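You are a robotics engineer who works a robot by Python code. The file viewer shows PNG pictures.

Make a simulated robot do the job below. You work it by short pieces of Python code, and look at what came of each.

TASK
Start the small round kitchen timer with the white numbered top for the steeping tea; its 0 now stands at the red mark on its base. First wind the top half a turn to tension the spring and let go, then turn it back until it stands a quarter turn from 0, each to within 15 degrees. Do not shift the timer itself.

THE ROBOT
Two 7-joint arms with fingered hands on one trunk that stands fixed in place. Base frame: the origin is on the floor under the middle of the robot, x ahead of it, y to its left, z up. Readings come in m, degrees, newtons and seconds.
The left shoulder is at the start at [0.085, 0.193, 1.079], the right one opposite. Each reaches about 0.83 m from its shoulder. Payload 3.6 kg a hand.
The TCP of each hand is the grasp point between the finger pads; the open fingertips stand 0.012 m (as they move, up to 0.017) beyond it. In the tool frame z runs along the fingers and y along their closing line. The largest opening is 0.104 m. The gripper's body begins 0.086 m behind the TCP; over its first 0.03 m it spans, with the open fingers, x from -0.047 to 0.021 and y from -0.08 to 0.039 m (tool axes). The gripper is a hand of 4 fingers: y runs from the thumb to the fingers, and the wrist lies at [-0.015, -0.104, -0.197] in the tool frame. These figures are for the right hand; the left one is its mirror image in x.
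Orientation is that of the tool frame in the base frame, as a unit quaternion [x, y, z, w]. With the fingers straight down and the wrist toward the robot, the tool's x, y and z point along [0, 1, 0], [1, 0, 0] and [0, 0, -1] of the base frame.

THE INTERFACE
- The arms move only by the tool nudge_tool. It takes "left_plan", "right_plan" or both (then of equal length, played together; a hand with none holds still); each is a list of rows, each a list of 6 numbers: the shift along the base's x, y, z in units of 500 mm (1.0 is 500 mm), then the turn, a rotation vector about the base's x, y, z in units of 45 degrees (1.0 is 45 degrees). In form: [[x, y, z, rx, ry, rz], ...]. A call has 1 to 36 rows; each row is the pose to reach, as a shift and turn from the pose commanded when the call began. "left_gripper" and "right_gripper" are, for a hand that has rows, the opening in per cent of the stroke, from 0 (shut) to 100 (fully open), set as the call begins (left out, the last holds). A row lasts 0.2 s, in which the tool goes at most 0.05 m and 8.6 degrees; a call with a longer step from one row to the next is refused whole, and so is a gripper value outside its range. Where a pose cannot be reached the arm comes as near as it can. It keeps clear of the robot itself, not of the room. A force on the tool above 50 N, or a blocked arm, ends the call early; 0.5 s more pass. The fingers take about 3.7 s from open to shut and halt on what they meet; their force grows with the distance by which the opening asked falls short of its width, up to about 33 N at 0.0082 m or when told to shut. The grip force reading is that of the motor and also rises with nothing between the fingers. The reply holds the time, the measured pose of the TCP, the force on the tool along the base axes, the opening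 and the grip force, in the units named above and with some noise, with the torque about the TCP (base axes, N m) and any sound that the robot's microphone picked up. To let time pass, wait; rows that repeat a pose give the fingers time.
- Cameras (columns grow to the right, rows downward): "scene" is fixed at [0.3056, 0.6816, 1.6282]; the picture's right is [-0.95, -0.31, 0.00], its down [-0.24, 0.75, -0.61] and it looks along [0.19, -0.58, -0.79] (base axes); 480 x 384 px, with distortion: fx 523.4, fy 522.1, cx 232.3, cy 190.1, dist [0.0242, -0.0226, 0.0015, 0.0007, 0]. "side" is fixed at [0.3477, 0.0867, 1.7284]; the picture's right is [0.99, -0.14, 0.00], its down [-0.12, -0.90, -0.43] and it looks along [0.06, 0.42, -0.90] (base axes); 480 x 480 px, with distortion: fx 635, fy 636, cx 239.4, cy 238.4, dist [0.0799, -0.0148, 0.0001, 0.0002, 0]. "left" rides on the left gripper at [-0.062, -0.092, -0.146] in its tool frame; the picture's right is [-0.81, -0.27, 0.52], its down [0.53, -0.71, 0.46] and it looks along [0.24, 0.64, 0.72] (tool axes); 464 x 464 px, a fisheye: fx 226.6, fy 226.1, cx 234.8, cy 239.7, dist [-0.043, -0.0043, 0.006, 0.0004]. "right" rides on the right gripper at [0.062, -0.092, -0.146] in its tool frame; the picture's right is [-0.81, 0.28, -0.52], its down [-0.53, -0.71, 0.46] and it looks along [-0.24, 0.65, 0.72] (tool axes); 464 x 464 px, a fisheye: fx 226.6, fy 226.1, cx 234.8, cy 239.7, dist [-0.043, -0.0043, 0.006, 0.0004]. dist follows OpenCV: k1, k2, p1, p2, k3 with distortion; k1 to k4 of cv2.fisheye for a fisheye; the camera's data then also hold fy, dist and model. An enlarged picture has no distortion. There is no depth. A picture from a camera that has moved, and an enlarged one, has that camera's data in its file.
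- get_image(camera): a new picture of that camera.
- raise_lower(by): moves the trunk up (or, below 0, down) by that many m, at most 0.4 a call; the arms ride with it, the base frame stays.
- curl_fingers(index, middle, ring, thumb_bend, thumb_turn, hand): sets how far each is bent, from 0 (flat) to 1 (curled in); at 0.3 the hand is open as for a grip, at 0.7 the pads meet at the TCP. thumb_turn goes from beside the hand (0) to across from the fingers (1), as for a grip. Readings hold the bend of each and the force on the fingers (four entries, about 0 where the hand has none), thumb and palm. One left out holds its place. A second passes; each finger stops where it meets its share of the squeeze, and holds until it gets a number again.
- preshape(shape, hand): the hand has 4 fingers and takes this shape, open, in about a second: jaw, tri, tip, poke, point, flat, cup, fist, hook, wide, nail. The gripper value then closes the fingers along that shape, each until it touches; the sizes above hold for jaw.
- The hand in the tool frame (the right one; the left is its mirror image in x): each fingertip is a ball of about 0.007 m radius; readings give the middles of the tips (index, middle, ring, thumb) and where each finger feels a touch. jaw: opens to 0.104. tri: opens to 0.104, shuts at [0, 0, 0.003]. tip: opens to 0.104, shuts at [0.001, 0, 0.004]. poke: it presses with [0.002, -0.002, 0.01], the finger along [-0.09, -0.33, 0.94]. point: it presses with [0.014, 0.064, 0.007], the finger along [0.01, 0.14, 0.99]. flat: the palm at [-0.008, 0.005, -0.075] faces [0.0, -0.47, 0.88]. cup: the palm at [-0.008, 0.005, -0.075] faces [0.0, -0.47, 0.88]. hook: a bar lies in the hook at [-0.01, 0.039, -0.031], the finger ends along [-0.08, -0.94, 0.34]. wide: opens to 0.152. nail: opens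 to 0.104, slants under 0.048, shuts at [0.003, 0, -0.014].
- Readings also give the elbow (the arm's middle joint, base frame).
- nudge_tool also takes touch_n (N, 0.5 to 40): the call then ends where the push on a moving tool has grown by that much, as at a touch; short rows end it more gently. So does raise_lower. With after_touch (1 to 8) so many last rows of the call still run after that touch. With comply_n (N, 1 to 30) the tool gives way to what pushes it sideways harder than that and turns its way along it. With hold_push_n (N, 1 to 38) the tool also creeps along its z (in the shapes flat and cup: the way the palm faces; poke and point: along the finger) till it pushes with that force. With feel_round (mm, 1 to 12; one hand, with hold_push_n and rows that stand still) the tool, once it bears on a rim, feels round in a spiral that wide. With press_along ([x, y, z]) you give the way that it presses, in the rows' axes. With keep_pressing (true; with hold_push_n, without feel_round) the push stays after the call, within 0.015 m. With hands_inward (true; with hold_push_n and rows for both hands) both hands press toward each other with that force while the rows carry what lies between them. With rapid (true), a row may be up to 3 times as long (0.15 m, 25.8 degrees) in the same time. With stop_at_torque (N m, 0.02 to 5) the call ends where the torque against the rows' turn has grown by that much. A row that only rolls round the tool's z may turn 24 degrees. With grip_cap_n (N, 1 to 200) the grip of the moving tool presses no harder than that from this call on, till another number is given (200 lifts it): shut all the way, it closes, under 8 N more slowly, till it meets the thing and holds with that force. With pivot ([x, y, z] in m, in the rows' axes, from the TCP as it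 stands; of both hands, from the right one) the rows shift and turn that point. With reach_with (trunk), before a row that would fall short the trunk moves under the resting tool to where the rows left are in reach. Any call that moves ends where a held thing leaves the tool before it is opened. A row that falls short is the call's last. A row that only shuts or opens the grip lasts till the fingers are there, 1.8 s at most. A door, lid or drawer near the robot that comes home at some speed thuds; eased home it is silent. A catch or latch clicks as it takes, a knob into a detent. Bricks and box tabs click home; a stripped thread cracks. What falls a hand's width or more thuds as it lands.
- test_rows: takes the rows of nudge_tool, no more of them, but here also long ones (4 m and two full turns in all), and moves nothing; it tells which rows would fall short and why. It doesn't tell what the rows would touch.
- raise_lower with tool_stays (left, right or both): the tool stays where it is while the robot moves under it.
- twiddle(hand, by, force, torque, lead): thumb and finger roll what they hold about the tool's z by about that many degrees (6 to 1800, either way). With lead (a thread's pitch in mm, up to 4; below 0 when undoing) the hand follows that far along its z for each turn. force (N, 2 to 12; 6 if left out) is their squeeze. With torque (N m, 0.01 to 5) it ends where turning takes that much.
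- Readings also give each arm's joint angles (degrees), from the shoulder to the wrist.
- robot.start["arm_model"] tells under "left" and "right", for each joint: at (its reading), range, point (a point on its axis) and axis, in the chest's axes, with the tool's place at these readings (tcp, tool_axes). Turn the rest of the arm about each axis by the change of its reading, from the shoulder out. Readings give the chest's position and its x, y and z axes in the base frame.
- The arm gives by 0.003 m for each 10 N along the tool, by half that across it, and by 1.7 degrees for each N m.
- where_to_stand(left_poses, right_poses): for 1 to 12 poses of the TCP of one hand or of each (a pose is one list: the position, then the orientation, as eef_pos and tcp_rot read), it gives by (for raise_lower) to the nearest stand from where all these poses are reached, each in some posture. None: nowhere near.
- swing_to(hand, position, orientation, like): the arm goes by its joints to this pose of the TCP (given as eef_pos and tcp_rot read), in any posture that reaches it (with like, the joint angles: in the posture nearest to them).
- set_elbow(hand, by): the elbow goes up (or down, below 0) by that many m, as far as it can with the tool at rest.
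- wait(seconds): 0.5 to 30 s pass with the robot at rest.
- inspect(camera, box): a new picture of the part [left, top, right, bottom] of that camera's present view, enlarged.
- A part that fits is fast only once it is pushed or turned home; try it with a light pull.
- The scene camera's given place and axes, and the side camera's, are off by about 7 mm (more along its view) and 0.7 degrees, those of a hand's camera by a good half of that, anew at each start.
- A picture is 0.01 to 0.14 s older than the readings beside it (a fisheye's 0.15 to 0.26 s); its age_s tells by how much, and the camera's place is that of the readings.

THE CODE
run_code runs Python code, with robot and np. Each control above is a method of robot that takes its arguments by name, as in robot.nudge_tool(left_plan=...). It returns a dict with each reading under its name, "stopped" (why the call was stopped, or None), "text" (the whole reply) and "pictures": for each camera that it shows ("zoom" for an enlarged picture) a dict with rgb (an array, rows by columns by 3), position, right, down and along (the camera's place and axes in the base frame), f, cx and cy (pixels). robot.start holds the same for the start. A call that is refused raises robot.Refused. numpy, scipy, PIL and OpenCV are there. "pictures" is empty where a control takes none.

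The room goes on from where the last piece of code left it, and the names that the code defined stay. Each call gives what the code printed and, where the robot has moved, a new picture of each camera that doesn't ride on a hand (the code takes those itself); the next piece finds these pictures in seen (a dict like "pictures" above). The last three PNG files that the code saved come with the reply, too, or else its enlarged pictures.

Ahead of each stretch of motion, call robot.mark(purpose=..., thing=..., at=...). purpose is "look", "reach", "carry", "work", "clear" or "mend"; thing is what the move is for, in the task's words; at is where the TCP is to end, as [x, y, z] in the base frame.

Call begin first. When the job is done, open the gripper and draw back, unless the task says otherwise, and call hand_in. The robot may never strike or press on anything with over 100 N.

Request:
begin()

```text
The code runs in /workdir/runs/start0.
time_s: 0.0
left_eef_pos: [0.2801, 0.4074, 1.1418]
left_tcp_rot: [0.708, 0.707, 0.0, 0.0]
left_force: [-0.2, 0.6, 0.1]
left_moment: [-0.02, 0.02, 0.03]
left_gripper_width: 0.1037
left_grip_force: 0.0
left_shape: jaw
left_bend: [0.3, 0.3, 0.3, 0.3, 0.97]
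left_finger forces: [0.0, 0.0, 0.0, 0.0, 0.0, 0.0]
left_fingertips: [[-0.0057, 0.0578, 0.0034], [0.0109, 0.0588, 0.0039], [0.0276, 0.0605, 0.0004], [-0.0002, -0.0589, 0.0015]]
left_joint angles: [-31.6, 82.2, 132.2, 118.2, 106.7, -115.2, 24.8]
left_elbow: [0.0592, 0.5059, 1.0876]
right_eef_pos: [0.445, 0.058, 1.0876]
right_tcp_rot: [0.707, 0.707, 0.001, 0.0]
right_force: [0.1, 0.1, 0.2]
right_moment: [0.0, 0.01, 0.04]
right_gripper_width: 0.1036
right_grip_force: 0.0
right_shape: jaw
right_bend: [0.3, 0.3, 0.3, 0.3, 0.97]
right_finger forces: [0.1, 0.1, 0.0, 0.0, 0.1, 0.0]
right_fingertips: [[0.0058, 0.0577, 0.0032], [-0.011, 0.059, 0.004], [-0.0275, 0.0587, 0.0002], [0.0002, -0.0605, 0.0017]]
right_joint angles: [146.3, 12.6, -72.9, 107.1, -100.0, 107.1, -89.1]
right_elbow: [0.3692, -0.2326, 1.2053]
trunk travel left (down, up): [-0.309, 0.227]
chest position: [0.0686, 0.0004, 1.0905]
chest axes: [[0.8309, 0.0003, -0.5565], [-0.0004, 1.0, 0.0], [0.5565, 0.0002, 0.8309]]
at 0 s; pictures: scene, side
```

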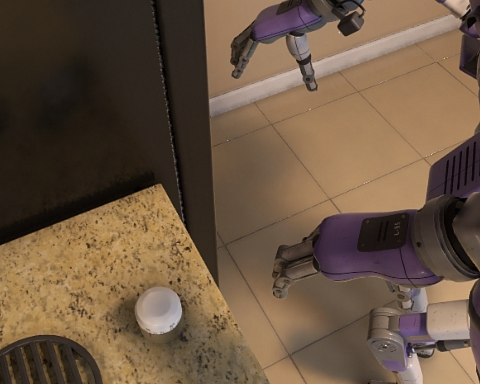

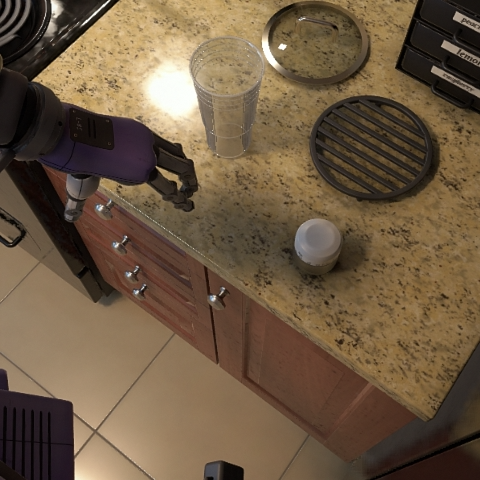

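```python
from PIL import Image
import json
print(robot.start.keys())
print(robot.start['arm_model'])
for c,p in robot.start['pictures'].items():
    print(c,{k:v for k,v in p.items() if k!='rgb'})
a=robot.inspect(camera='scene',box=[118,272,198,352])
b=robot.inspect(camera='side',box=[278,205,358,285])
for n,r in (('a',a),('b',b)):
    p=r['pictures']['zoom']
    print({k:v for k,v in p.items() if k!='rgb'},p['rgb'].shape)
    Image.fromarray(p['rgb']).resize((900,900),Image.BICUBIC).save(n+'.png')
```

```text
dict_keys(['stopped', 'text', 'time_s', 'left_eef_pos', 'left_tcp_rot', 'left_force', 'left_moment', 'left_gripper_width', 'left_grip_force', 'left_shape', 'left_bend', 'left_finger forces', 'left_fingertips', 'left_joint angles', 'left_elbow', 'right_eef_pos', 'right_tcp_rot', 'right_force', 'right_moment', 'right_gripper_width', 'right_grip_force', 'right_shape', 'right_bend', 'right_finger forces', 'right_fingertips', 'right_joint angles', 'right_elbow', 'trunk travel left (down, up)', 'chest position', 'chest axes', 'pictures', 'arm_model'])
{'left': {'at': [-31.59, 82.23, 132.18, 118.25, 106.74, -115.17, 24.84], 'range': [[-66.0, 170.0], [-23.0, 147.0], [-147.0, 147.0], [2.0, 144.0], [-164.0, 164.0], [-115.0, 115.0], [-172.0, 172.0]], 'point': [[0.02, 0.1246, 0.0], [0.02, 0.1926, 0.0], [0.0134, 0.2854, -0.0108], [-0.0076, 0.5047, -0.0074], [-0.0241, 0.4964, 0.0874], [-0.0498, 0.4219, 0.2667], [0.0021, 0.4219, 0.2486]], 'axis': [[0.0, -1.0, 0.0], [0.8518, 0.0, -0.5238], [0.0708, -0.9908, 0.1152], [0.9797, 0.0908, 0.1785], [0.1315, 0.3807, -0.9153], [-0.1376, -0.9074, -0.3972], [-0.9444, -0.0007, 0.3287]], 'slides': [False, False, False, False, False, False, False], 'tcp': [0.1467, 0.407, 0.1609], 'tool_axes': [[-0.0006, 1.0, 0.0005], [0.8309, 0.0002, 0.5565],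 [0.5565, 0.0007, -0.8309]]}, 'right': {'at': [146.33, 12.61, -72.95, 107.12, -99.98, 107.05, -89.13], 'range': [[-66.0, 170.0], [-23.0, 147.0], [-147.0, 147.0], [2.0, 144.0], [-164.0, 164.0], [-115.0, 115.0], [-172.0, 172.0]], 'point': [[0.02, -0.1246, 0.0], [0.02, -0.1926, 0.0], [0.0706, -0.213, 0.076], [0.1851, -0.2335, 0.2632], [0.173, -0.1435, 0.2963], [0.1178, 0.0437, 0.3124], [0.1698, 0.0437, 0.2944]], 'axis': [[0.0, -1.0, 0.0], [0.8323, 0.0, -0.5544], [0.541, -0.2183, 0.8122], [-0.8312, -0.2862, 0.4767], [-0.2819, 0.9559, 0.0822], [-0.3279, -0.0155, -0.9446], [0.9447, 0.0001, -0.328]], 'slides': [False, False, False, False, False, False, False], 'tcp': [0.3144, 0.0587, 0.2068], 'tool_axes': [[-0.0002, 1.0, -0.0003], [0.8305, 0.0003, 0.5571], [0.5571, -0.0001, -0.8305]]}}
scene {'position': array([0.3056, 0.6816, 1.6282]), 'right': array([-0.9522, -0.3054,  0.    ]), 'down': array([-0.2413,  0.7523, -0.6131]), 'along': array([ 0.1872, -0.5838, -0.79  ]), 'f': 523.4, 'cx': 232.3, 'cy': 190.1, 'fy': 522.1, 'dist': array([ 0.0242, -0.0226,  0.0015,  0.0007,  0.    ]), 'model': 'radial', 'age_s': 0.032}
right {'position': array([0.3524, 0.1222, 1.2335]), 'right': array([ 0.276 , -0.8096,  0.5181]), 'down': array([-0.7123, -0.5342, -0.4553]), 'along': array([ 0.6454, -0.2434, -0.7241]), 'f': 226.6, 'cx': 234.8, 'cy': 239.7, 'fy': 226.1, 'dist': array([-0.043 , -0.0043,  0.006 ,  0.0004]), 'model': 'fisheye', 'age_s': 0.182}
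left {'position': array([0.188 , 0.3461, 1.2887]), 'right': array([-0.2746, -0.8099, -0.5183]), 'down': array([-0.7133,  0.533 , -0.455 ]), 'along': array([ 0.6448,  0.2447, -0.7241]), 'f': 226.6, 'cx': 234.8, 'cy': 239.7, 'fy': 226.1, 'dist': array([-0.043 , -0.0043,  0.006 ,  0.0004]), 'model': 'fisheye', 'age_s': 0.235}
side {'position': array([0.3477, 0.0867, 1.7284]), 'right': array([ 0.9905, -0.1372,  0.    ]), 'down': array([-0.1241, -0.8959, -0.4267]), 'along': array([ 0.0586,  0.4226, -0.9044]), 'f': 635.0, 'cx': 239.4, 'cy': 238.4, 'fy': 636.0, 'dist': array([ 0.0799, -0.0148,  0.0001,  0.0002,  0.    ]), 'model': 'radial', 'age_s': 0.043}
{'position': array([0.3056, 0.6816, 1.6282]), 'right': array([-0.9522, -0.3054,  0.    ]), 'down': array([-0.2413,  0.7523, -0.6131]), 'along': array([ 0.1872, -0.5838, -0.79  ]), 'f': 2517.8, 'cx': 596.7, 'cy': -394.0, 'age_s': 0.032} (384, 480, 3)
{'position': array([0.3477, 0.0867, 1.7284]), 'right': array([ 0.9905, -0.1372,  0.    ]), 'down': array([-0.1241, -0.8959, -0.4267]), 'along': array([ 0.0586,  0.4226, -0.9044]), 'f': 3819.4, 'cx': -231.7, 'cy': 200.4, 'age_s': 0.043} (480, 480, 3)
at 0 s; pictures: a.png, b.png
```

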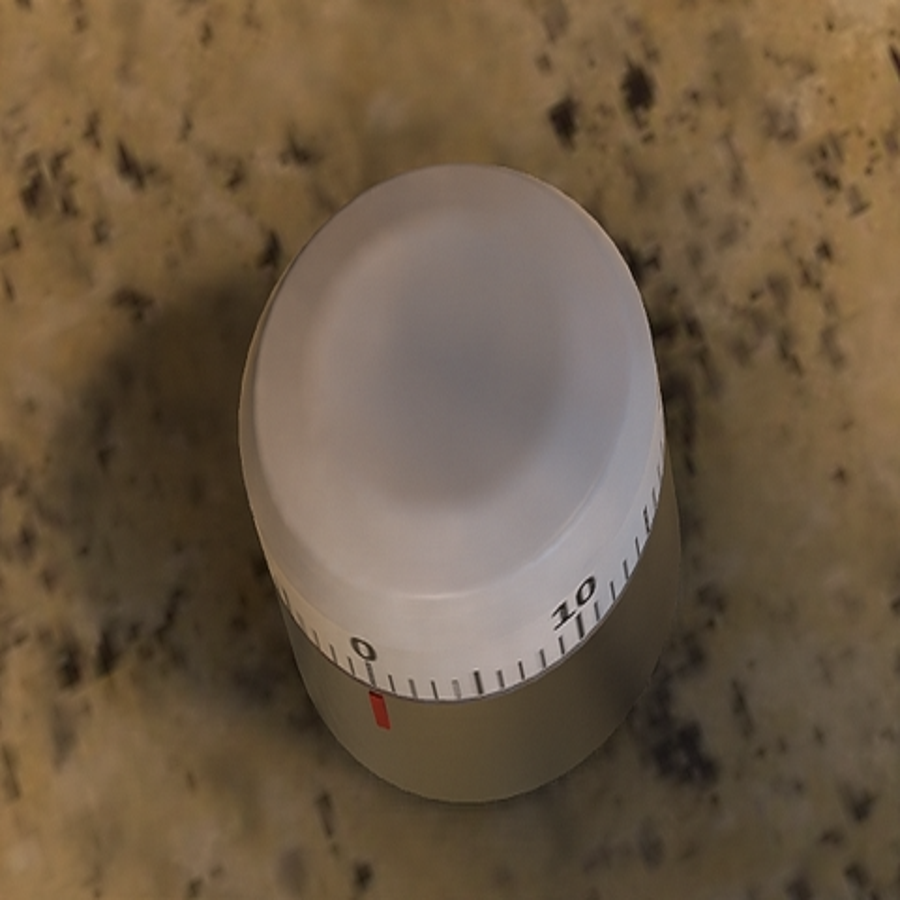

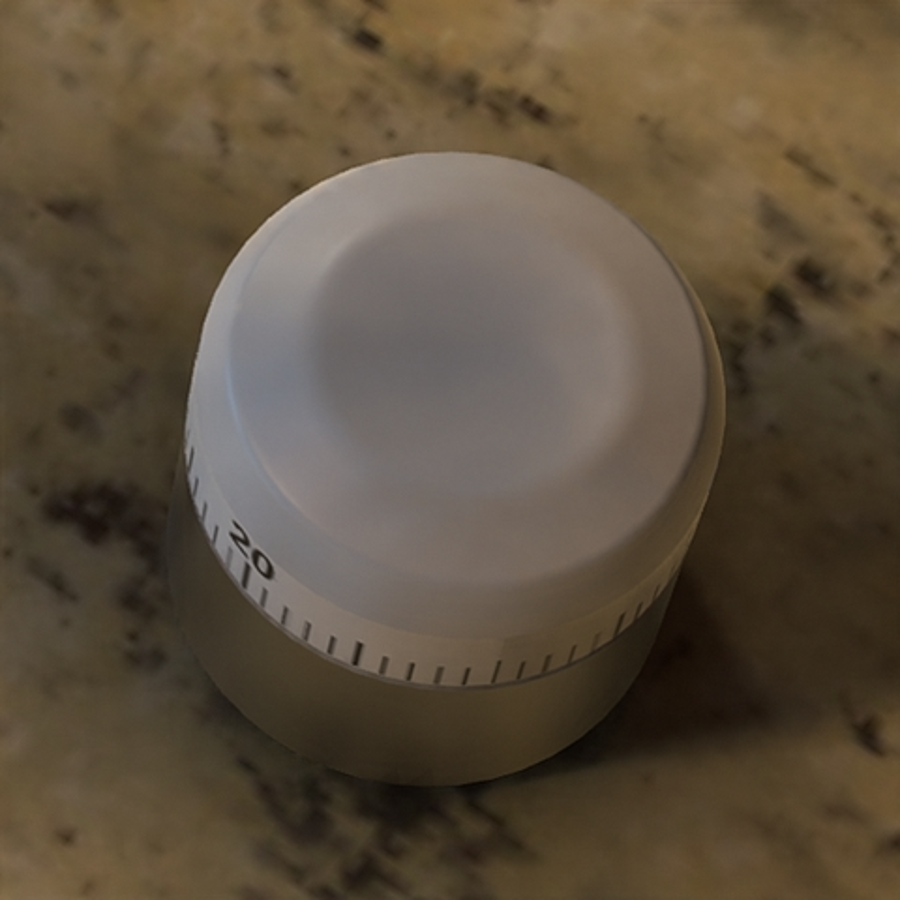

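```python
za=a['pictures']['zoom']; zb=b['pictures']['zoom']
Image.fromarray(za['rgb']).resize((960,768),Image.BICUBIC).save('a.png')
l=robot.get_image(camera='left')['pictures']['left']; r=robot.get_image(camera='right')['pictures']['right']
Image.fromarray(np.hstack([l['rgb'],r['rgb']])).resize((1856,928),Image.BICUBIC).save('h.png')
Image.fromarray(zb['rgb']).resize((960,960),Image.BICUBIC).save('b.png')
```

```text
at 0 s; pictures: a.png, h.png, b.png
```

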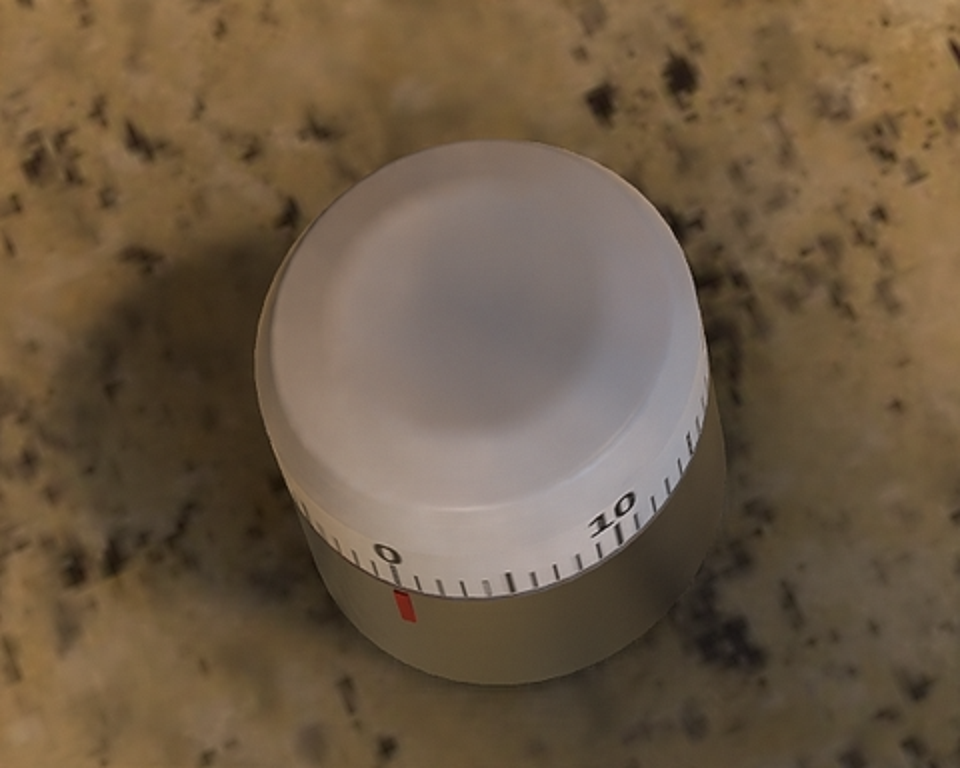

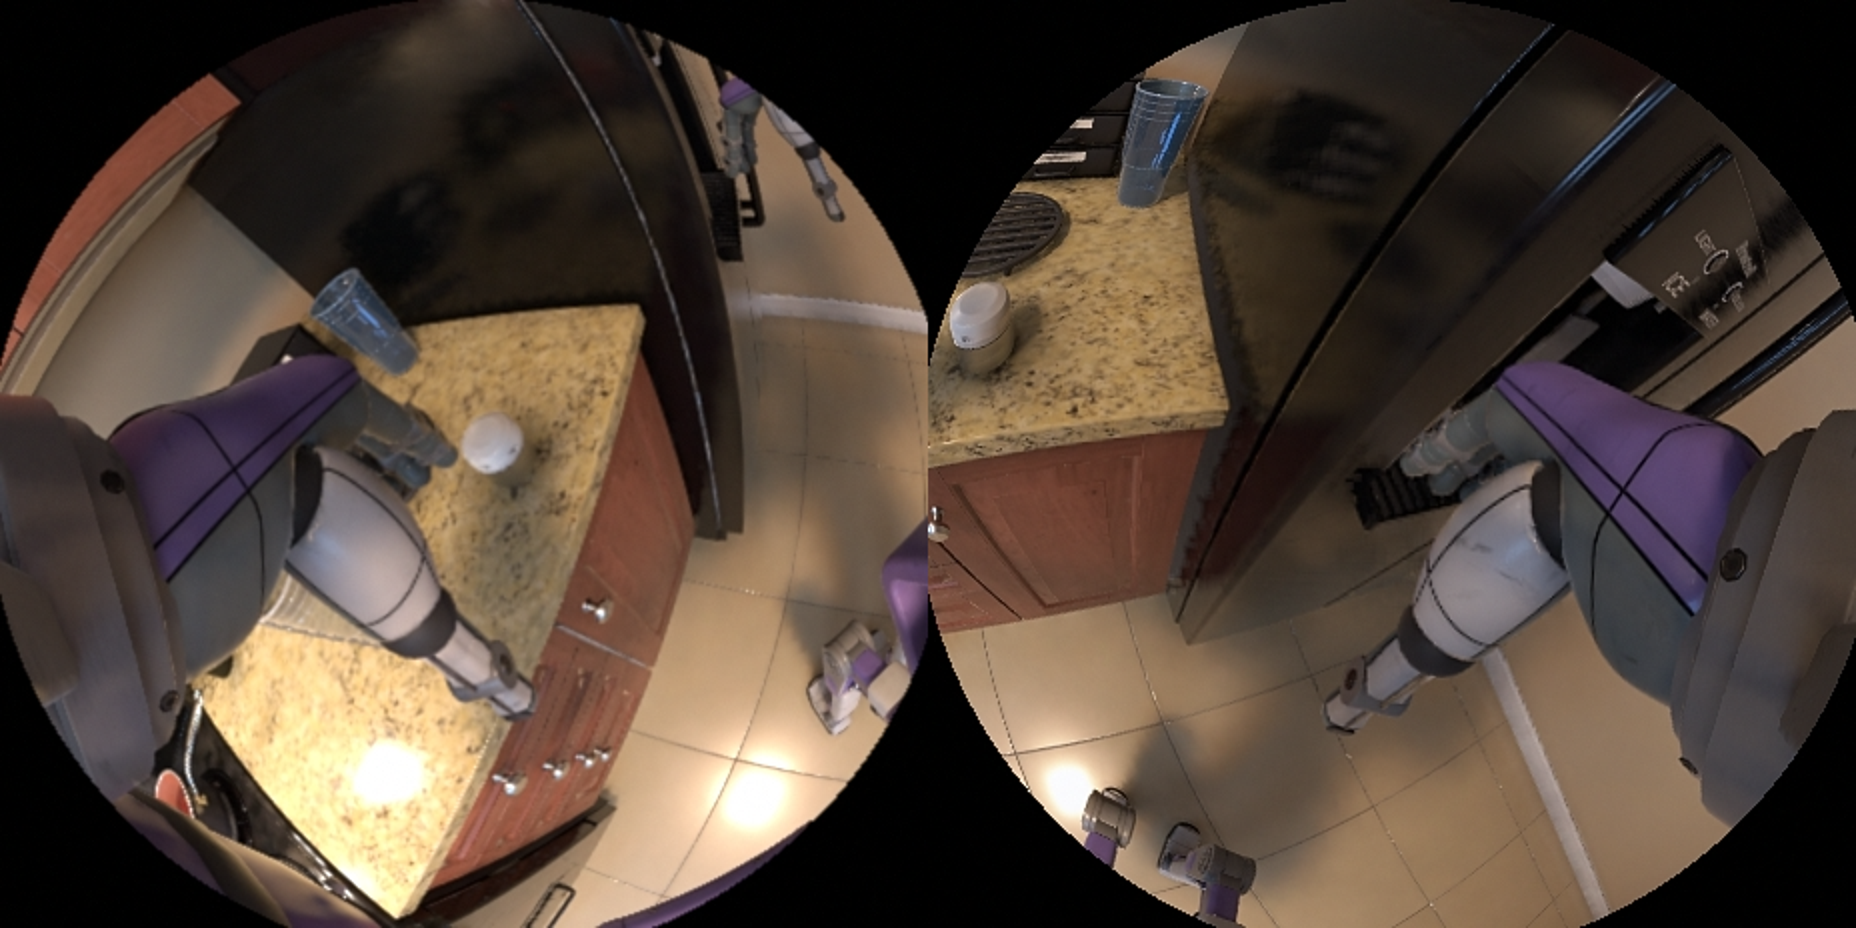

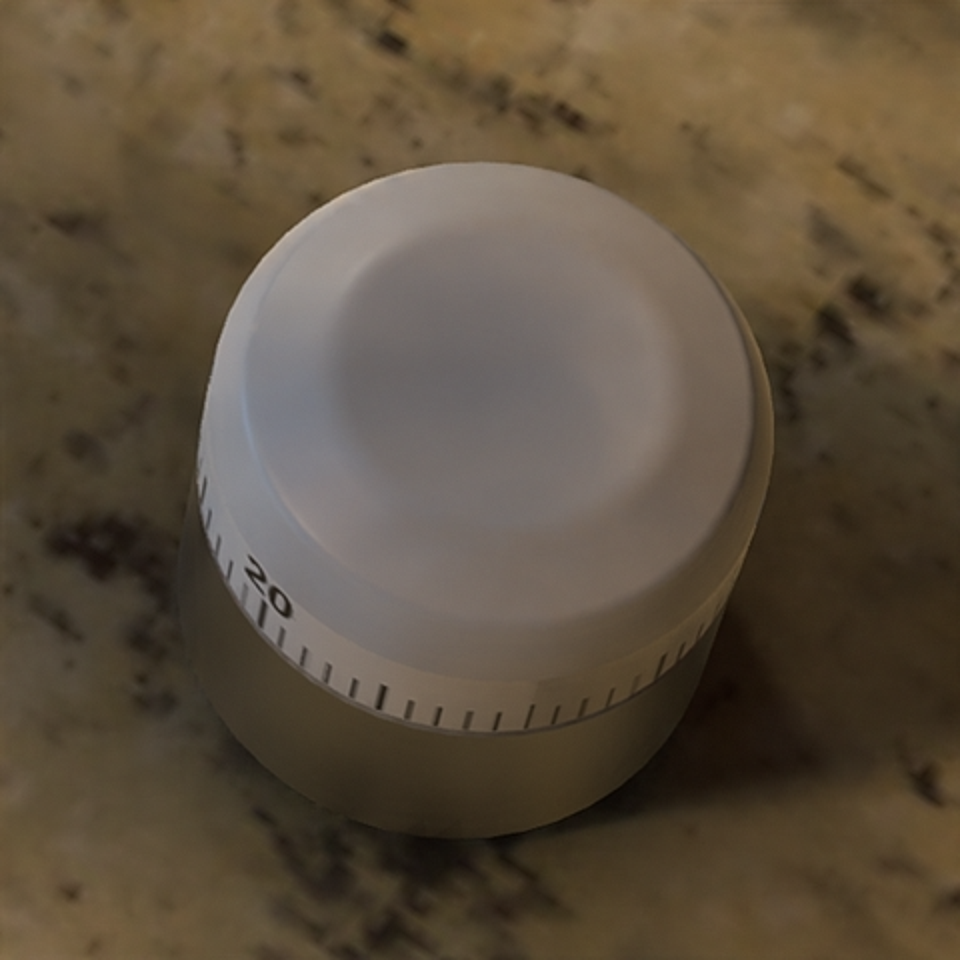

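```python
zl=robot.inspect(camera='left',box=[218,195,278,255])['pictures']['zoom']
zr=robot.inspect(camera='right',box=[0,132,62,194])['pictures']['zoom']
for n,p in (('l',zl),('r',zr)):
    print({k:v for k,v in p.items() if k!='rgb'},p['rgb'].shape)
    Image.fromarray(p['rgb']).resize((928,928),Image.BICUBIC).save(n+'.png')
```

```text
{'position': array([0.188 , 0.3461, 1.2887]), 'right': array([-0.2746, -0.8099, -0.5183]), 'down': array([-0.7133,  0.533 , -0.455 ]), 'along': array([ 0.6448,  0.2447, -0.7241]), 'f': 1704.2, 'cx': 128.7, 'cy': 346.8, 'age_s': 0.235} (464, 464, 3)
{'position': array([0.3524, 0.1222, 1.2335]), 'right': array([ 0.276 , -0.8096,  0.5181]), 'down': array([-0.7123, -0.5342, -0.4553]), 'along': array([ 0.6454, -0.2434, -0.7241]), 'f': 247.6, 'cx': 530.8, 'cy': 530.8, 'age_s': 0.182} (464, 464, 3)
at 0 s; pictures: l.png, r.png
```

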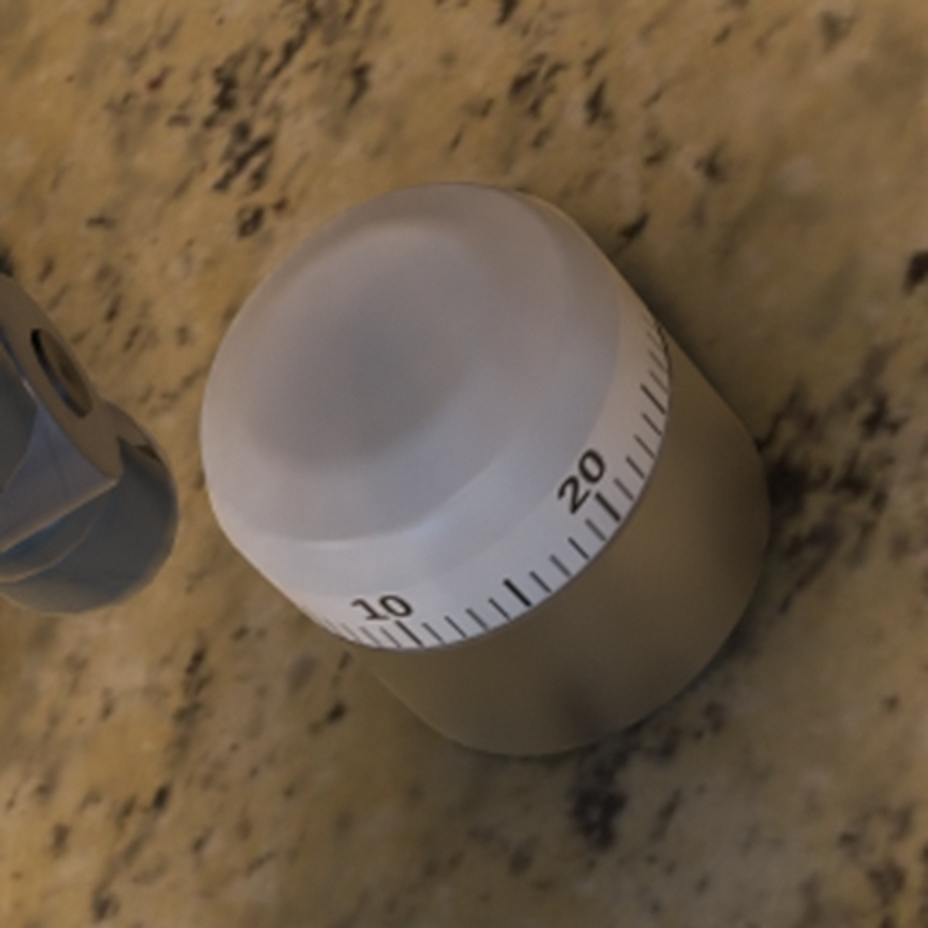

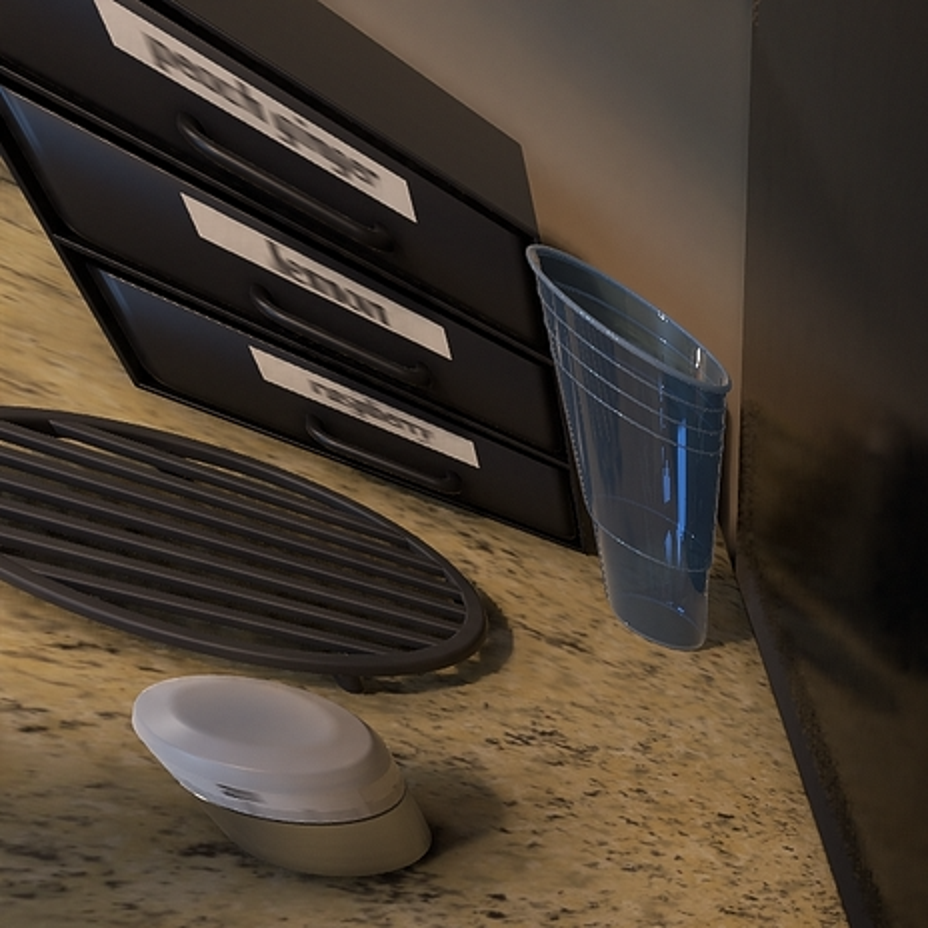

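```python
from scipy.optimize import least_squares
from scipy.spatial.transform import Rotation as Rot
import cv2
def ray(p,uv,s=2):
    u=(uv[0]+.5)/s-.5; v=(uv[1]+.5)/s-.5
    d=p['along']+p['right']*(u-p['cx'])/p['f']+p['down']*(v-p['cy'])/p['f']
    return d/np.linalg.norm(d)
def onz(p,uv,z,s=2,dp=np.zeros(3),dr=np.zeros(3)):
    d=Rot.from_rotvec(dr).apply(ray(p,uv,s)); o=p['position']+dp
    return o+d*(z-o[2])/d[2]
D={'a':(za,{'seam':[(300,510),(330,548),(365,574),(398,589),(440,597),(490,599),(535,590),(580,572),(620,547),(655,516),(685,472),(705,420)],
 'bot':[(325,600),(360,642),(420,674),(500,685),(570,671),(640,632),(690,575),(718,515)],
 'top':[(272,350),(285,425),(330,480),(400,505),(460,509),(540,490),(600,450),(650,385),(672,310)]}),
'b':(zb,{'seam':[(197,495),(215,565),(260,630),(325,687),(380,713),(440,729),(497,733),(555,726),(610,708),(660,677),(700,645)],
 'bot':[(200,690),(250,758),(320,806),(400,833),(470,839),(550,825),(620,790),(680,725)],
 'top':[(245,390),(262,465),(310,540),(400,605),(500,625),(600,605),(690,545),(745,450),(752,390)]}),
'l':(zl,{'seam':[(345,640),(415,650),(470,638),(527,607),(580,567),(617,522),(650,462),(668,405),(668,345)],
 'bot':[(450,737),(530,755),(600,740),(680,692),(740,620),(768,530)],
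 'top':[(280,538),(340,545),(420,525),(490,475)]}),
'r':(zr,{'seam':[(200,800),(240,815),(290,823),(340,823),(385,813),(405,795)],'bot':[(270,865),(340,876),(400,868),(430,840)]})}
ticks={'a':[(0,(398,589)),(5,(511,595)),(10,(621,546)),(15,(693,455))],'b':[(20,(260,629)),(25,(380,713)),(30,(528,731)),(35,(657,679))],'l':[(10,(418,649)),(15,(528,606)),(20,(618,521)),(25,(665,416))]}
def res(x):
    cx,cy,zs,rs,zb_,rb,zt,rt,th=x[:9]; out=[]
    for i,(k,(p,d)) in enumerate(D.items()):
        dp=x[9+6*i:12+6*i]; dr=x[12+6*i:15+6*i]
        for n,(z,rr,sg) in {'seam':(zs,rs,.0002),'bot':(zb_,rb,.0004),'top':(zt,rt,.0006)}.items():
            for uv in d.get(n,[]):
                q=onz(p,uv,z,2,dp,dr); out.append((np.hypot(q[0]-cx,q[1]-cy)-rr)/sg)
        for m,uv in ticks.get(k,[]):
            q=onz(p,uv,zs,2,dp,dr); an=th+np.radians(6*m)
            out+=list((q[:2]-np.array([cx+rs*np.cos(an),cy+rs*np.sin(an)]))/.0005)
        f=1 if k in 'ab' else .55
        out+=list(dp/(.0045*f))+list(dr/np.radians(.45*f))
    return np.array(out)
x0=np.r_[.49,.38,.95,.03,.92,.03,.97,.028,1.5,np.zeros(24)]
s=least_squares(res,x0,x_scale=.01)
cov=np.linalg.inv(s.jac.T@s.jac)
print(np.round(s.x[:9],4),np.degrees(s.x[8]),s.cost,len(s.fun)); print(np.sqrt(np.diag(cov))[:9].round(4)); print(s.x[9:].reshape(4,6).round(4))
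fit0=s.x.copy()
```

```text
[0.4956 0.4179 0.9596 0.0312 0.9279 0.031  0.98   0.0274 1.5493] 88.77069255553242 47.610131992074606 134
[0.0026 0.0023 0.0035 0.0002 0.0038 0.0003 0.0034 0.0003 0.0061]
[[ 0.0014 -0.0009 -0.0019 -0.0021  0.0002 -0.0007]
 [-0.0031 -0.0029 -0.0001 -0.0015  0.0025 -0.0043]
 [-0.0016 -0.0014 -0.0025  0.0035  0.      0.0012]
 [ 0.0021  0.0026  0.0031  0.002  -0.0027 -0.0008]]
at 0 s; pictures: none, as the robot has not moved
```

```python
C=fit0[:2].copy()
def rayfull(p,uv):
    K=np.array([[p['f'],0,p['cx']],[0,p['fy'],p['cy']],[0,0,1]])
    pt=np.array([[uv]],float)
    n=(cv2.fisheye.undistortPoints(pt,K,p['dist']) if p['model']=='fisheye' else cv2.undistortPoints(pt,K,p['dist']))[0,0]
    d=p['along']+n[0]*p['right']+n[1]*p['down']; return d/np.linalg.norm(d)
def onzf(p,uv,z):
    d=rayfull(p,uv); return p['position']+d*(z-p['position'][2])/d[2]
sd=robot.start['pictures']['side']; sc=robot.start['pictures']['scene']
print('cup base',onzf(sd,(229,139),.927))
for z in (1.05,1.08,1.1,1.12): print(z,onzf(sd,(227,66),z),onzf(sd,(264,66),z))
print('counter corner',onzf(sd,(430,418),.927),onzf(sc,(161,183),.927),onzf(sc,(0,245),.927),onzf(sc,(268,383),.927))
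print('trivet',onzf(sd,(372,147),.94),onzf(sd,(372,198),.94))
st=robot.start
p0=np.array(st['left_eef_pos'])
for psi in (60,75,90,105,120,135):
    rows=[]
    d=(np.r_[C,1.06]-p0)/.5; rows.append([*d,0,0,psi/45])
    d=(np.r_[C,.974]-p0)/.5; rows.append([*d,0,0,psi/45])
    for k in range(1,13): rows.append([*d,0,0,(psi-15*k)/45])
    t=robot.test_rows(left_plan=rows)
    print(psi,t['text'])
```

```text
cup base [0.40677642 0.62674241 0.927     ]
1.05 [0.41026717 0.65970446 1.05      ] [0.45957746 0.65284256 1.05      ]
1.08 [0.40750035 0.63436523 1.08      ] [0.45463005 0.62780677 1.08      ]
1.1 [0.4056558  0.61747241 1.1       ] [0.45133178 0.61111625 1.1       ]
1.12 [0.40381124 0.60057959 1.12      ] [0.4480335  0.59442573 1.12      ]
counter corner [0.59631508 0.19024166 0.927     ] [0.59283193 0.18600694 0.927     ] [0.78441054 0.37770546 0.927     ] [0.32899365 0.4552002  0.927     ]
trivet [0.61142962 0.57485654 0.94      ] [0.59255387 0.49173624 0.94      ]
60 every row is in reach
left fingertips at the last pose, as now bent (base frame): [[0.461, 0.37, 0.971], [0.476, 0.361, 0.97], [0.49, 0.352, 0.974], [0.525, 0.469, 0.972]]
75 every row is in reach
left fingertips at the last pose, as now bent (base frame): [[0.475, 0.363, 0.971], [0.491, 0.358, 0.97], [0.507, 0.352, 0.974], [0.511, 0.475, 0.972]]
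90 left hand would fall short: row 1, 2 (row 1: joint 3, 6 at its end (1 is at the shoulder); short by 0.159 m and 62.0 degrees; another posture of the arm reaches the last pose; with reach_with the robot looks for a place from which the rows are in reach)
left fingertips at the last pose, as now bent (base frame): [[0.49, 0.36, 0.971], [0.507, 0.359, 0.97], [0.524, 0.358, 0.974], [0.496, 0.477, 0.972]]
105 left hand would fall short: row 1, 2, 3, 4 (row 1: joint 3, 6 at its end (1 is at the shoulder); short by 0.17 m and 79.0 degrees; another posture of the arm reaches the last pose; with reach_with the robot looks for a place from which the rows are in reach)
left fingertips at the last pose, as now bent (base frame): [[0.505, 0.36, 0.971], [0.521, 0.363, 0.97], [0.538, 0.367, 0.974], [0.48, 0.475, 0.972]]
120 left hand would fall short: row 1, 2, 3, 4, 5 (row 1: joint 3, 6 at its end (1 is at the shoulder); short by 0.185 m and 96.0 degrees; another posture of the arm reaches the last pose; with reach_with the robot looks for a place from which the rows are in reach)
left fingertips at the last pose, as now bent (base frame): [[0.519, 0.364, 0.971], [0.535, 0.372, 0.97], [0.55, 0.38, 0.974], [0.466, 0.469, 0.972]]
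135 left hand would fall short: row 1, 2, 3, 4, 5, 6 (row 1: joint 3, 6 at its end (1 is at the shoulder); short by 0.192 m and 113.0 degrees; another posture of the arm reaches the last pose; with reach_with the robot looks for a place from which the rows are in reach)
left fingertips at the last pose, as now bent (base frame): [[0.532, 0.372, 0.971], [0.545, 0.384, 0.97], [0.558, 0.395, 0.974], [0.454, 0.459, 0.972]]
at 0 s; pictures: scene, side
```

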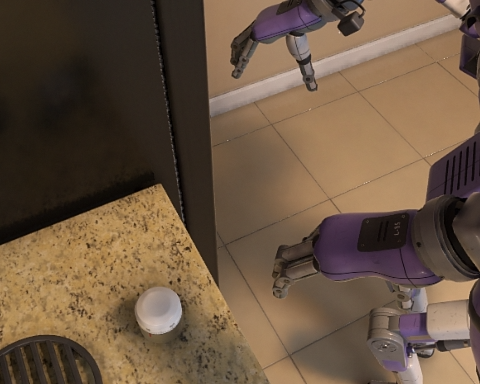

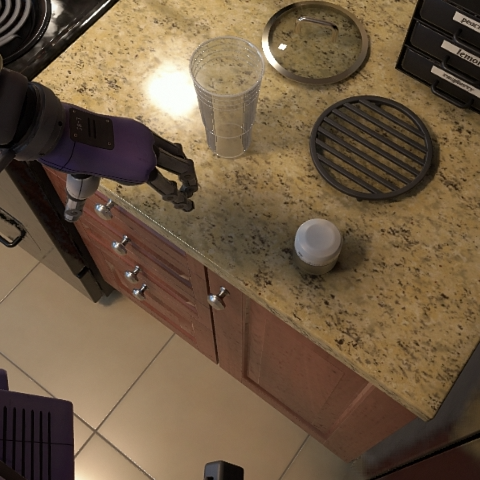

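```python
M=st['arm_model']['left']
def fk(q,rd=st):
    P=[np.array(p) for p in M['point']]; A=[np.array(a)/np.linalg.norm(a) for a in M['axis']]
    tcp=np.array(M['tcp']); T=np.array(M['tool_axes']).T
    for i in range(7):
        R=Rot.from_rotvec(A[i]*np.radians(q[i]-M['at'][i])).as_matrix()
        for j in range(i+1,7): P[j]=P[i]+R@(P[j]-P[i]); A[j]=R@A[j]
        tcp=P[i]+R@(tcp-P[i]); T=R@T
    B=np.array(rd['chest axes']).T; o=np.array(rd['chest position'])
    return o+B@tcp,B@T,[o+B@p for p in P]
R0=np.array([[0,1,0],[1,0,0],[0,0,-1.]]).T
def Rpsi(psi): return Rot.from_euler('z',psi,degrees=True).as_matrix()@R0
lo,hi=np.array(M['range']).T
def ik(p,R,q0,w=1e-5,mg=0):
    def f(q):
        t,T,_=fk(q); return np.r_[(t-p),.2*Rot.from_matrix(T@R.T).as_rotvec(),w*(q-q0)]
    s=least_squares(f,np.clip(q0,lo+mg+.01,hi-mg-.01),bounds=(lo+mg,hi-mg)); return s.x,np.linalg.norm(s.fun[:6])
cup=np.array([.406,.627])
def cupdist(P):
    best=9
    for a_,b_ in ((P[1],P[3]),(P[3],P[5])):
        for t in np.linspace(0,1,20):
            x=a_+(b_-a_)*t; best=min(best,np.hypot(max(0,np.linalg.norm(x[:2]-cup)-.047),max(0,x[2]-1.09)))
    return best
q=np.array(M['at'])
for t in np.linspace(0,1,8)[1:]:
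    q,e=ik(p0+(np.r_[C,.974]-p0)*t,Rpsi(75*t),q,mg=2)
for psi in range(90,-136,-15):
    q,e=ik(np.r_[C,.974],Rpsi(psi),q,mg=2); P=fk(q)[2]
    print(psi,q.round(0),round(e,4),P[3].round(3),P[5].round(3),round(cupdist(P),3))
```

```text
90 [ -26.  116.   68.  102.   72. -113.  119.] 0.0 [0.232 0.46  1.152] [0.481 0.314 1.171] 0.196
75 [ -24.  112.   68.  108.   68. -107.  106.] 0.0 [0.21  0.473 1.144] [0.454 0.321 1.171] 0.197
60 [ -23.  106.   69.  112.   65. -100.   92.] 0.0 [0.186 0.485 1.133] [0.43  0.335 1.171] 0.198
45 [-22. 101.  69. 114.  65. -91.  77.] 0.0 [0.163 0.494 1.12 ] [0.411 0.355 1.171] 0.196
30 [-21.  97.  70. 114.  68. -83.  60.] 0.0 [0.143 0.5   1.107] [0.398 0.379 1.171] 0.19
15 [-21.  93.  71. 112.  74. -76.  41.] 0.0 [0.128 0.503 1.098] [0.391 0.405 1.171] 0.177
0 [-21.  92.  71. 108.  83. -70.  21.] 0.0 [0.122 0.504 1.094] [0.391 0.433 1.171] 0.16
-15 [-22.  92.  71. 102.  95. -68.   0.] 0.0 [0.123 0.504 1.094] [0.399 0.46  1.171] 0.14
-30 [-23.  94.  71.  95. 107. -69. -21.] 0.0 [0.133 0.502 1.099] [0.413 0.483 1.171] 0.121
-45 [-25.  98.  72.  87. 117. -74. -41.] 0.0 [0.15  0.498 1.108] [0.432 0.502 1.171] 0.107
-60 [-28. 103.  72.  79. 125. -81. -59.] 0.0 [0.173 0.492 1.116] [0.456 0.516 1.171] 0.098
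-75 [-31. 108.  73.  70. 131. -90. -75.] 0.0 [0.201 0.481 1.123] [0.483 0.523 1.171] 0.097
-90 [ -34.  114.   74.   61.  133. -100.  -90.] 0.0 [0.23  0.467 1.129] [0.511 0.522 1.171] 0.102
-105 [ -36.  120.   74.   53.  133. -109. -104.] 0.0 [0.258 0.449 1.133] [0.537 0.515 1.171] 0.114
-120 [ -29.  128.   53.   47.  142. -113. -124.] 0.0 [0.282 0.423 1.159] [0.561 0.501 1.171] 0.139
-135 [ -22.  142.   17.   44.  162. -113. -150.] 0.001 [0.308 0.38  1.195] [0.579 0.481 1.171] 0.175
at 0 s; pictures: none, as the robot has not moved
```

```python
def show(r):
    for k in ('stopped','time_s','left_eef_pos','left_force','left_moment','left_gripper_width','left_grip_force','left_bend','left_finger forces','left_fingertips','left_joint angles','left_elbow','chest position'): print(k,r.get(k))
    T=Rot.from_quat(r['left_tcp_rot']).as_matrix(); print('psi',np.degrees(np.arctan2(T[1,1],T[0,1])).round(2),'z',T[:,2].round(4))
def ease(n): 
    t=np.arange(1,n+1)/n; return t*t*(3-2*t)
PSI=72.
off=np.array([.002,0,0])
goal=np.r_[C,1.02]-Rpsi(PSI)@off
robot.mark(purpose='reach',thing='white numbered top of the kitchen timer',at=[float(goal[0]),float(goal[1]),.974])
r=robot.preshape(shape='tri',hand='left')
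rows=[]
for u in ease(14):
    d=(goal-p0)*np.array([u,u,u**1.6])
    rows.append([*(d/.5),0,0,PSI*u/45])
t=robot.test_rows(left_plan=rows); print(t['text'])
if t['text'].startswith('every'):
    r=robot.nudge_tool(left_plan=rows,left_gripper=88); show(r); print(r['text'])
    l=robot.get_image(camera='left')['pictures']['left']
    Image.fromarray(l['rgb']).resize((928,928),Image.BICUBIC).save('l.png')
```

```text
every row is in reach
left fingertips at the last pose, as now bent (base frame): [[0.524, 0.469, 1.017], [0.507, 0.476, 1.016], [0.471, 0.417, 1.071], [0.479, 0.361, 1.018]]
stopped None
time_s 4.2
left_eef_pos [0.4986, 0.4179, 1.0218]
left_force [0.2, -0.6, 0.1]
left_moment [-0.01, 0.01, 0.0]
left_gripper_width 0.092
left_grip_force 0.0
left_bend [0.35, 0.34, 0.95, 0.35, 0.98]
left_finger forces [0.1, 0.1, 0.0, 0.0, 0.0, 0.0]
left_fingertips [[-0.0093, 0.0531, 0.0036], [0.0089, 0.0534, 0.0048], [0.0248, -0.0065, -0.0548], [-0.0001, -0.0539, 0.0029]]
left_joint angles [-28.3, 112.3, 81.2, 104.6, 66.9, -113.1, 97.8]
left_elbow [0.2145, 0.4733, 1.1427]
chest position [0.0684, 0.0003, 1.091]
psi 72.28 z [-3.e-04 -2.e-03 -1.e+00]
time_s: 4.2
left_eef_pos: [0.4986, 0.4179, 1.0218]
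left_tcp_rot: [0.154, 0.988, -0.001, 0.0]
left_force: [0.2, -0.6, 0.1]
left_moment: [-0.01, 0.01, 0.0]
left_gripper_width: 0.092
left_grip_force: 0.0
left_shape: tri
left_bend: [0.35, 0.34, 0.95, 0.35, 0.98]
left_finger forces: [0.1, 0.1, 0.0, 0.0, 0.0, 0.0]
left_fingertips: [[-0.0093, 0.0531, 0.0036], [0.0089, 0.0534, 0.0048], [0.0248, -0.0065, -0.0548], [-0.0001, -0.0539, 0.0029]]
left_joint angles: [-28.3, 112.3, 81.2, 104.6, 66.9, -113.1, 97.8]
left_elbow: [0.2145, 0.4733, 1.1427]
right_eef_pos: [0.4449, 0.0578, 1.0877]
right_tcp_rot: [0.707, 0.707, 0.001, 0.0]
right_force: [-1.1, -1.1, 0.1]
right_moment: [-0.01, -0.02, 0.04]
right_gripper_width: 0.1036
right_grip_force: 0.1
right_shape: jaw
right_bend: [0.3, 0.3, 0.3, 0.3, 0.97]
right_finger forces: [0.1, 0.0, 0.1, 0.0, 0.1, 0.0]
right_fingertips: [[0.0058, 0.0577, 0.0032], [-0.011, 0.059, 0.004], [-0.0275, 0.0587, 0.0002], [0.0002, -0.0605, 0.0017]]
right_joint angles: [146.3, 12.6, -73.0, 107.2, -100.0, 107.0, -89.1]
right_elbow: [0.3697, -0.232, 1.2042]
left joints allow a turn about the tool's z of: [180.0, -80.0]
trunk travel left (down, up): [-0.309, 0.227]
chest position: [0.0684, 0.0003, 1.091]
chest axes: [[0.8312, 0.0, -0.556], [0.0, 1.0, 0.0001], [0.556, -0.0001, 0.8312]]
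at 4 s; pictures: scene, side, l.png
```

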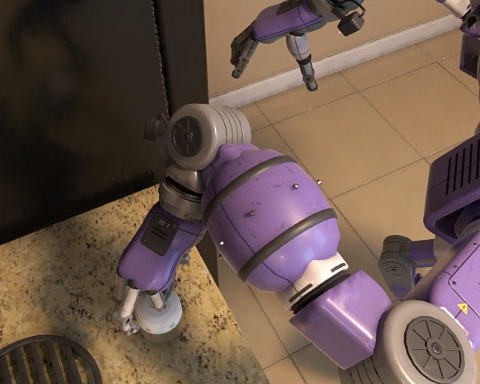

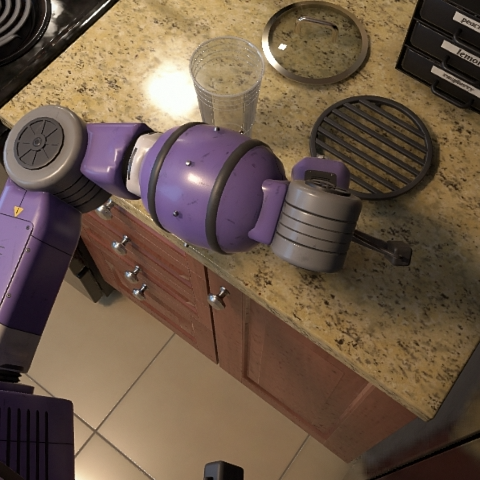

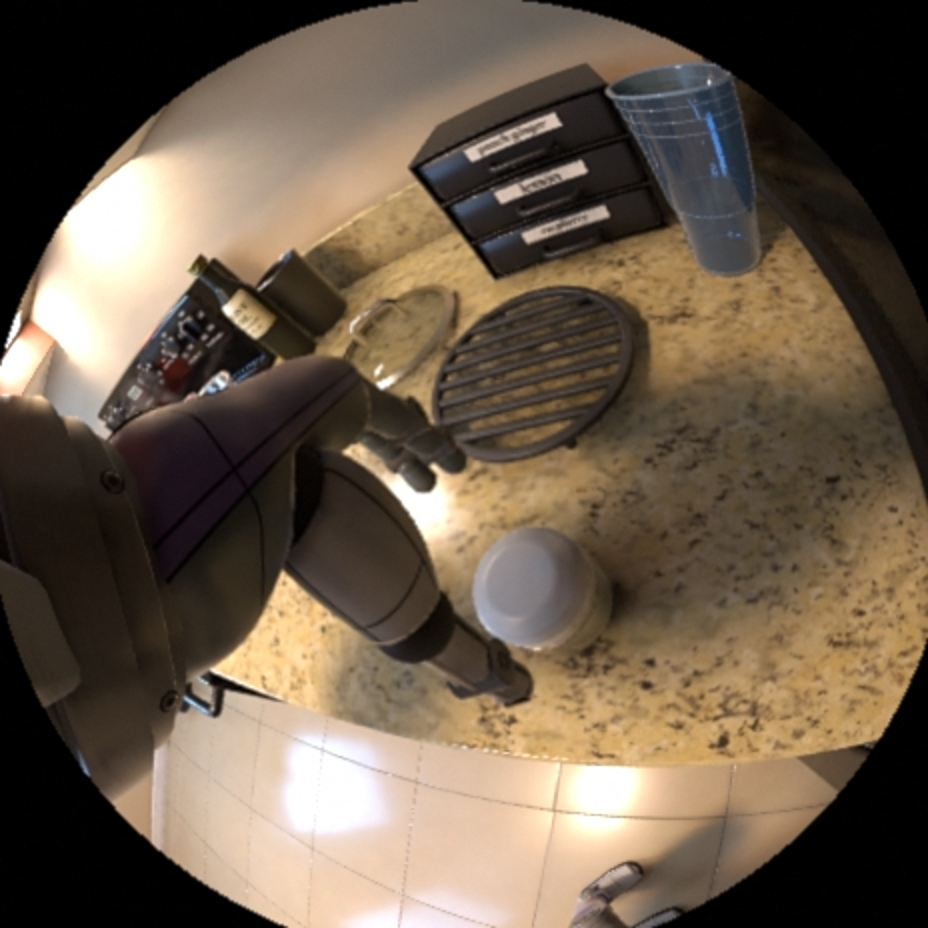

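```python
r1=r
zl2=robot.inspect(camera='left',box=[180,205,335,360])['pictures']['zoom']
za2=robot.inspect(camera='scene',box=[100,272,200,352])['pictures']['zoom']
Image.fromarray(np.clip(zl2['rgb']*1.5,0,255).astype('uint8')).resize((1392,1392),Image.BICUBIC).save('l.png')
Image.fromarray(za2['rgb']).resize((960,768),Image.BICUBIC).save('a.png')
rr=robot.get_image(camera='right')['pictures']['right']
Image.fromarray(rr['rgb'][60:220,0:120]).resize((720,960),Image.BICUBIC).save('r.png')
print({k:v for k,v in zl2.items() if k!='rgb'})
```

```text
{'position': array([0.529 , 0.3101, 1.1683]), 'right': array([ 0.6875, -0.5091, -0.5178]), 'down': array([-0.7251, -0.5186, -0.453 ]), 'along': array([-0.038 ,  0.687 , -0.7257]), 'f': 562.2, 'cx': 156.6, 'cy': 94.1, 'age_s': 0.23}
at 4 s; pictures: l.png, a.png, r.png
```

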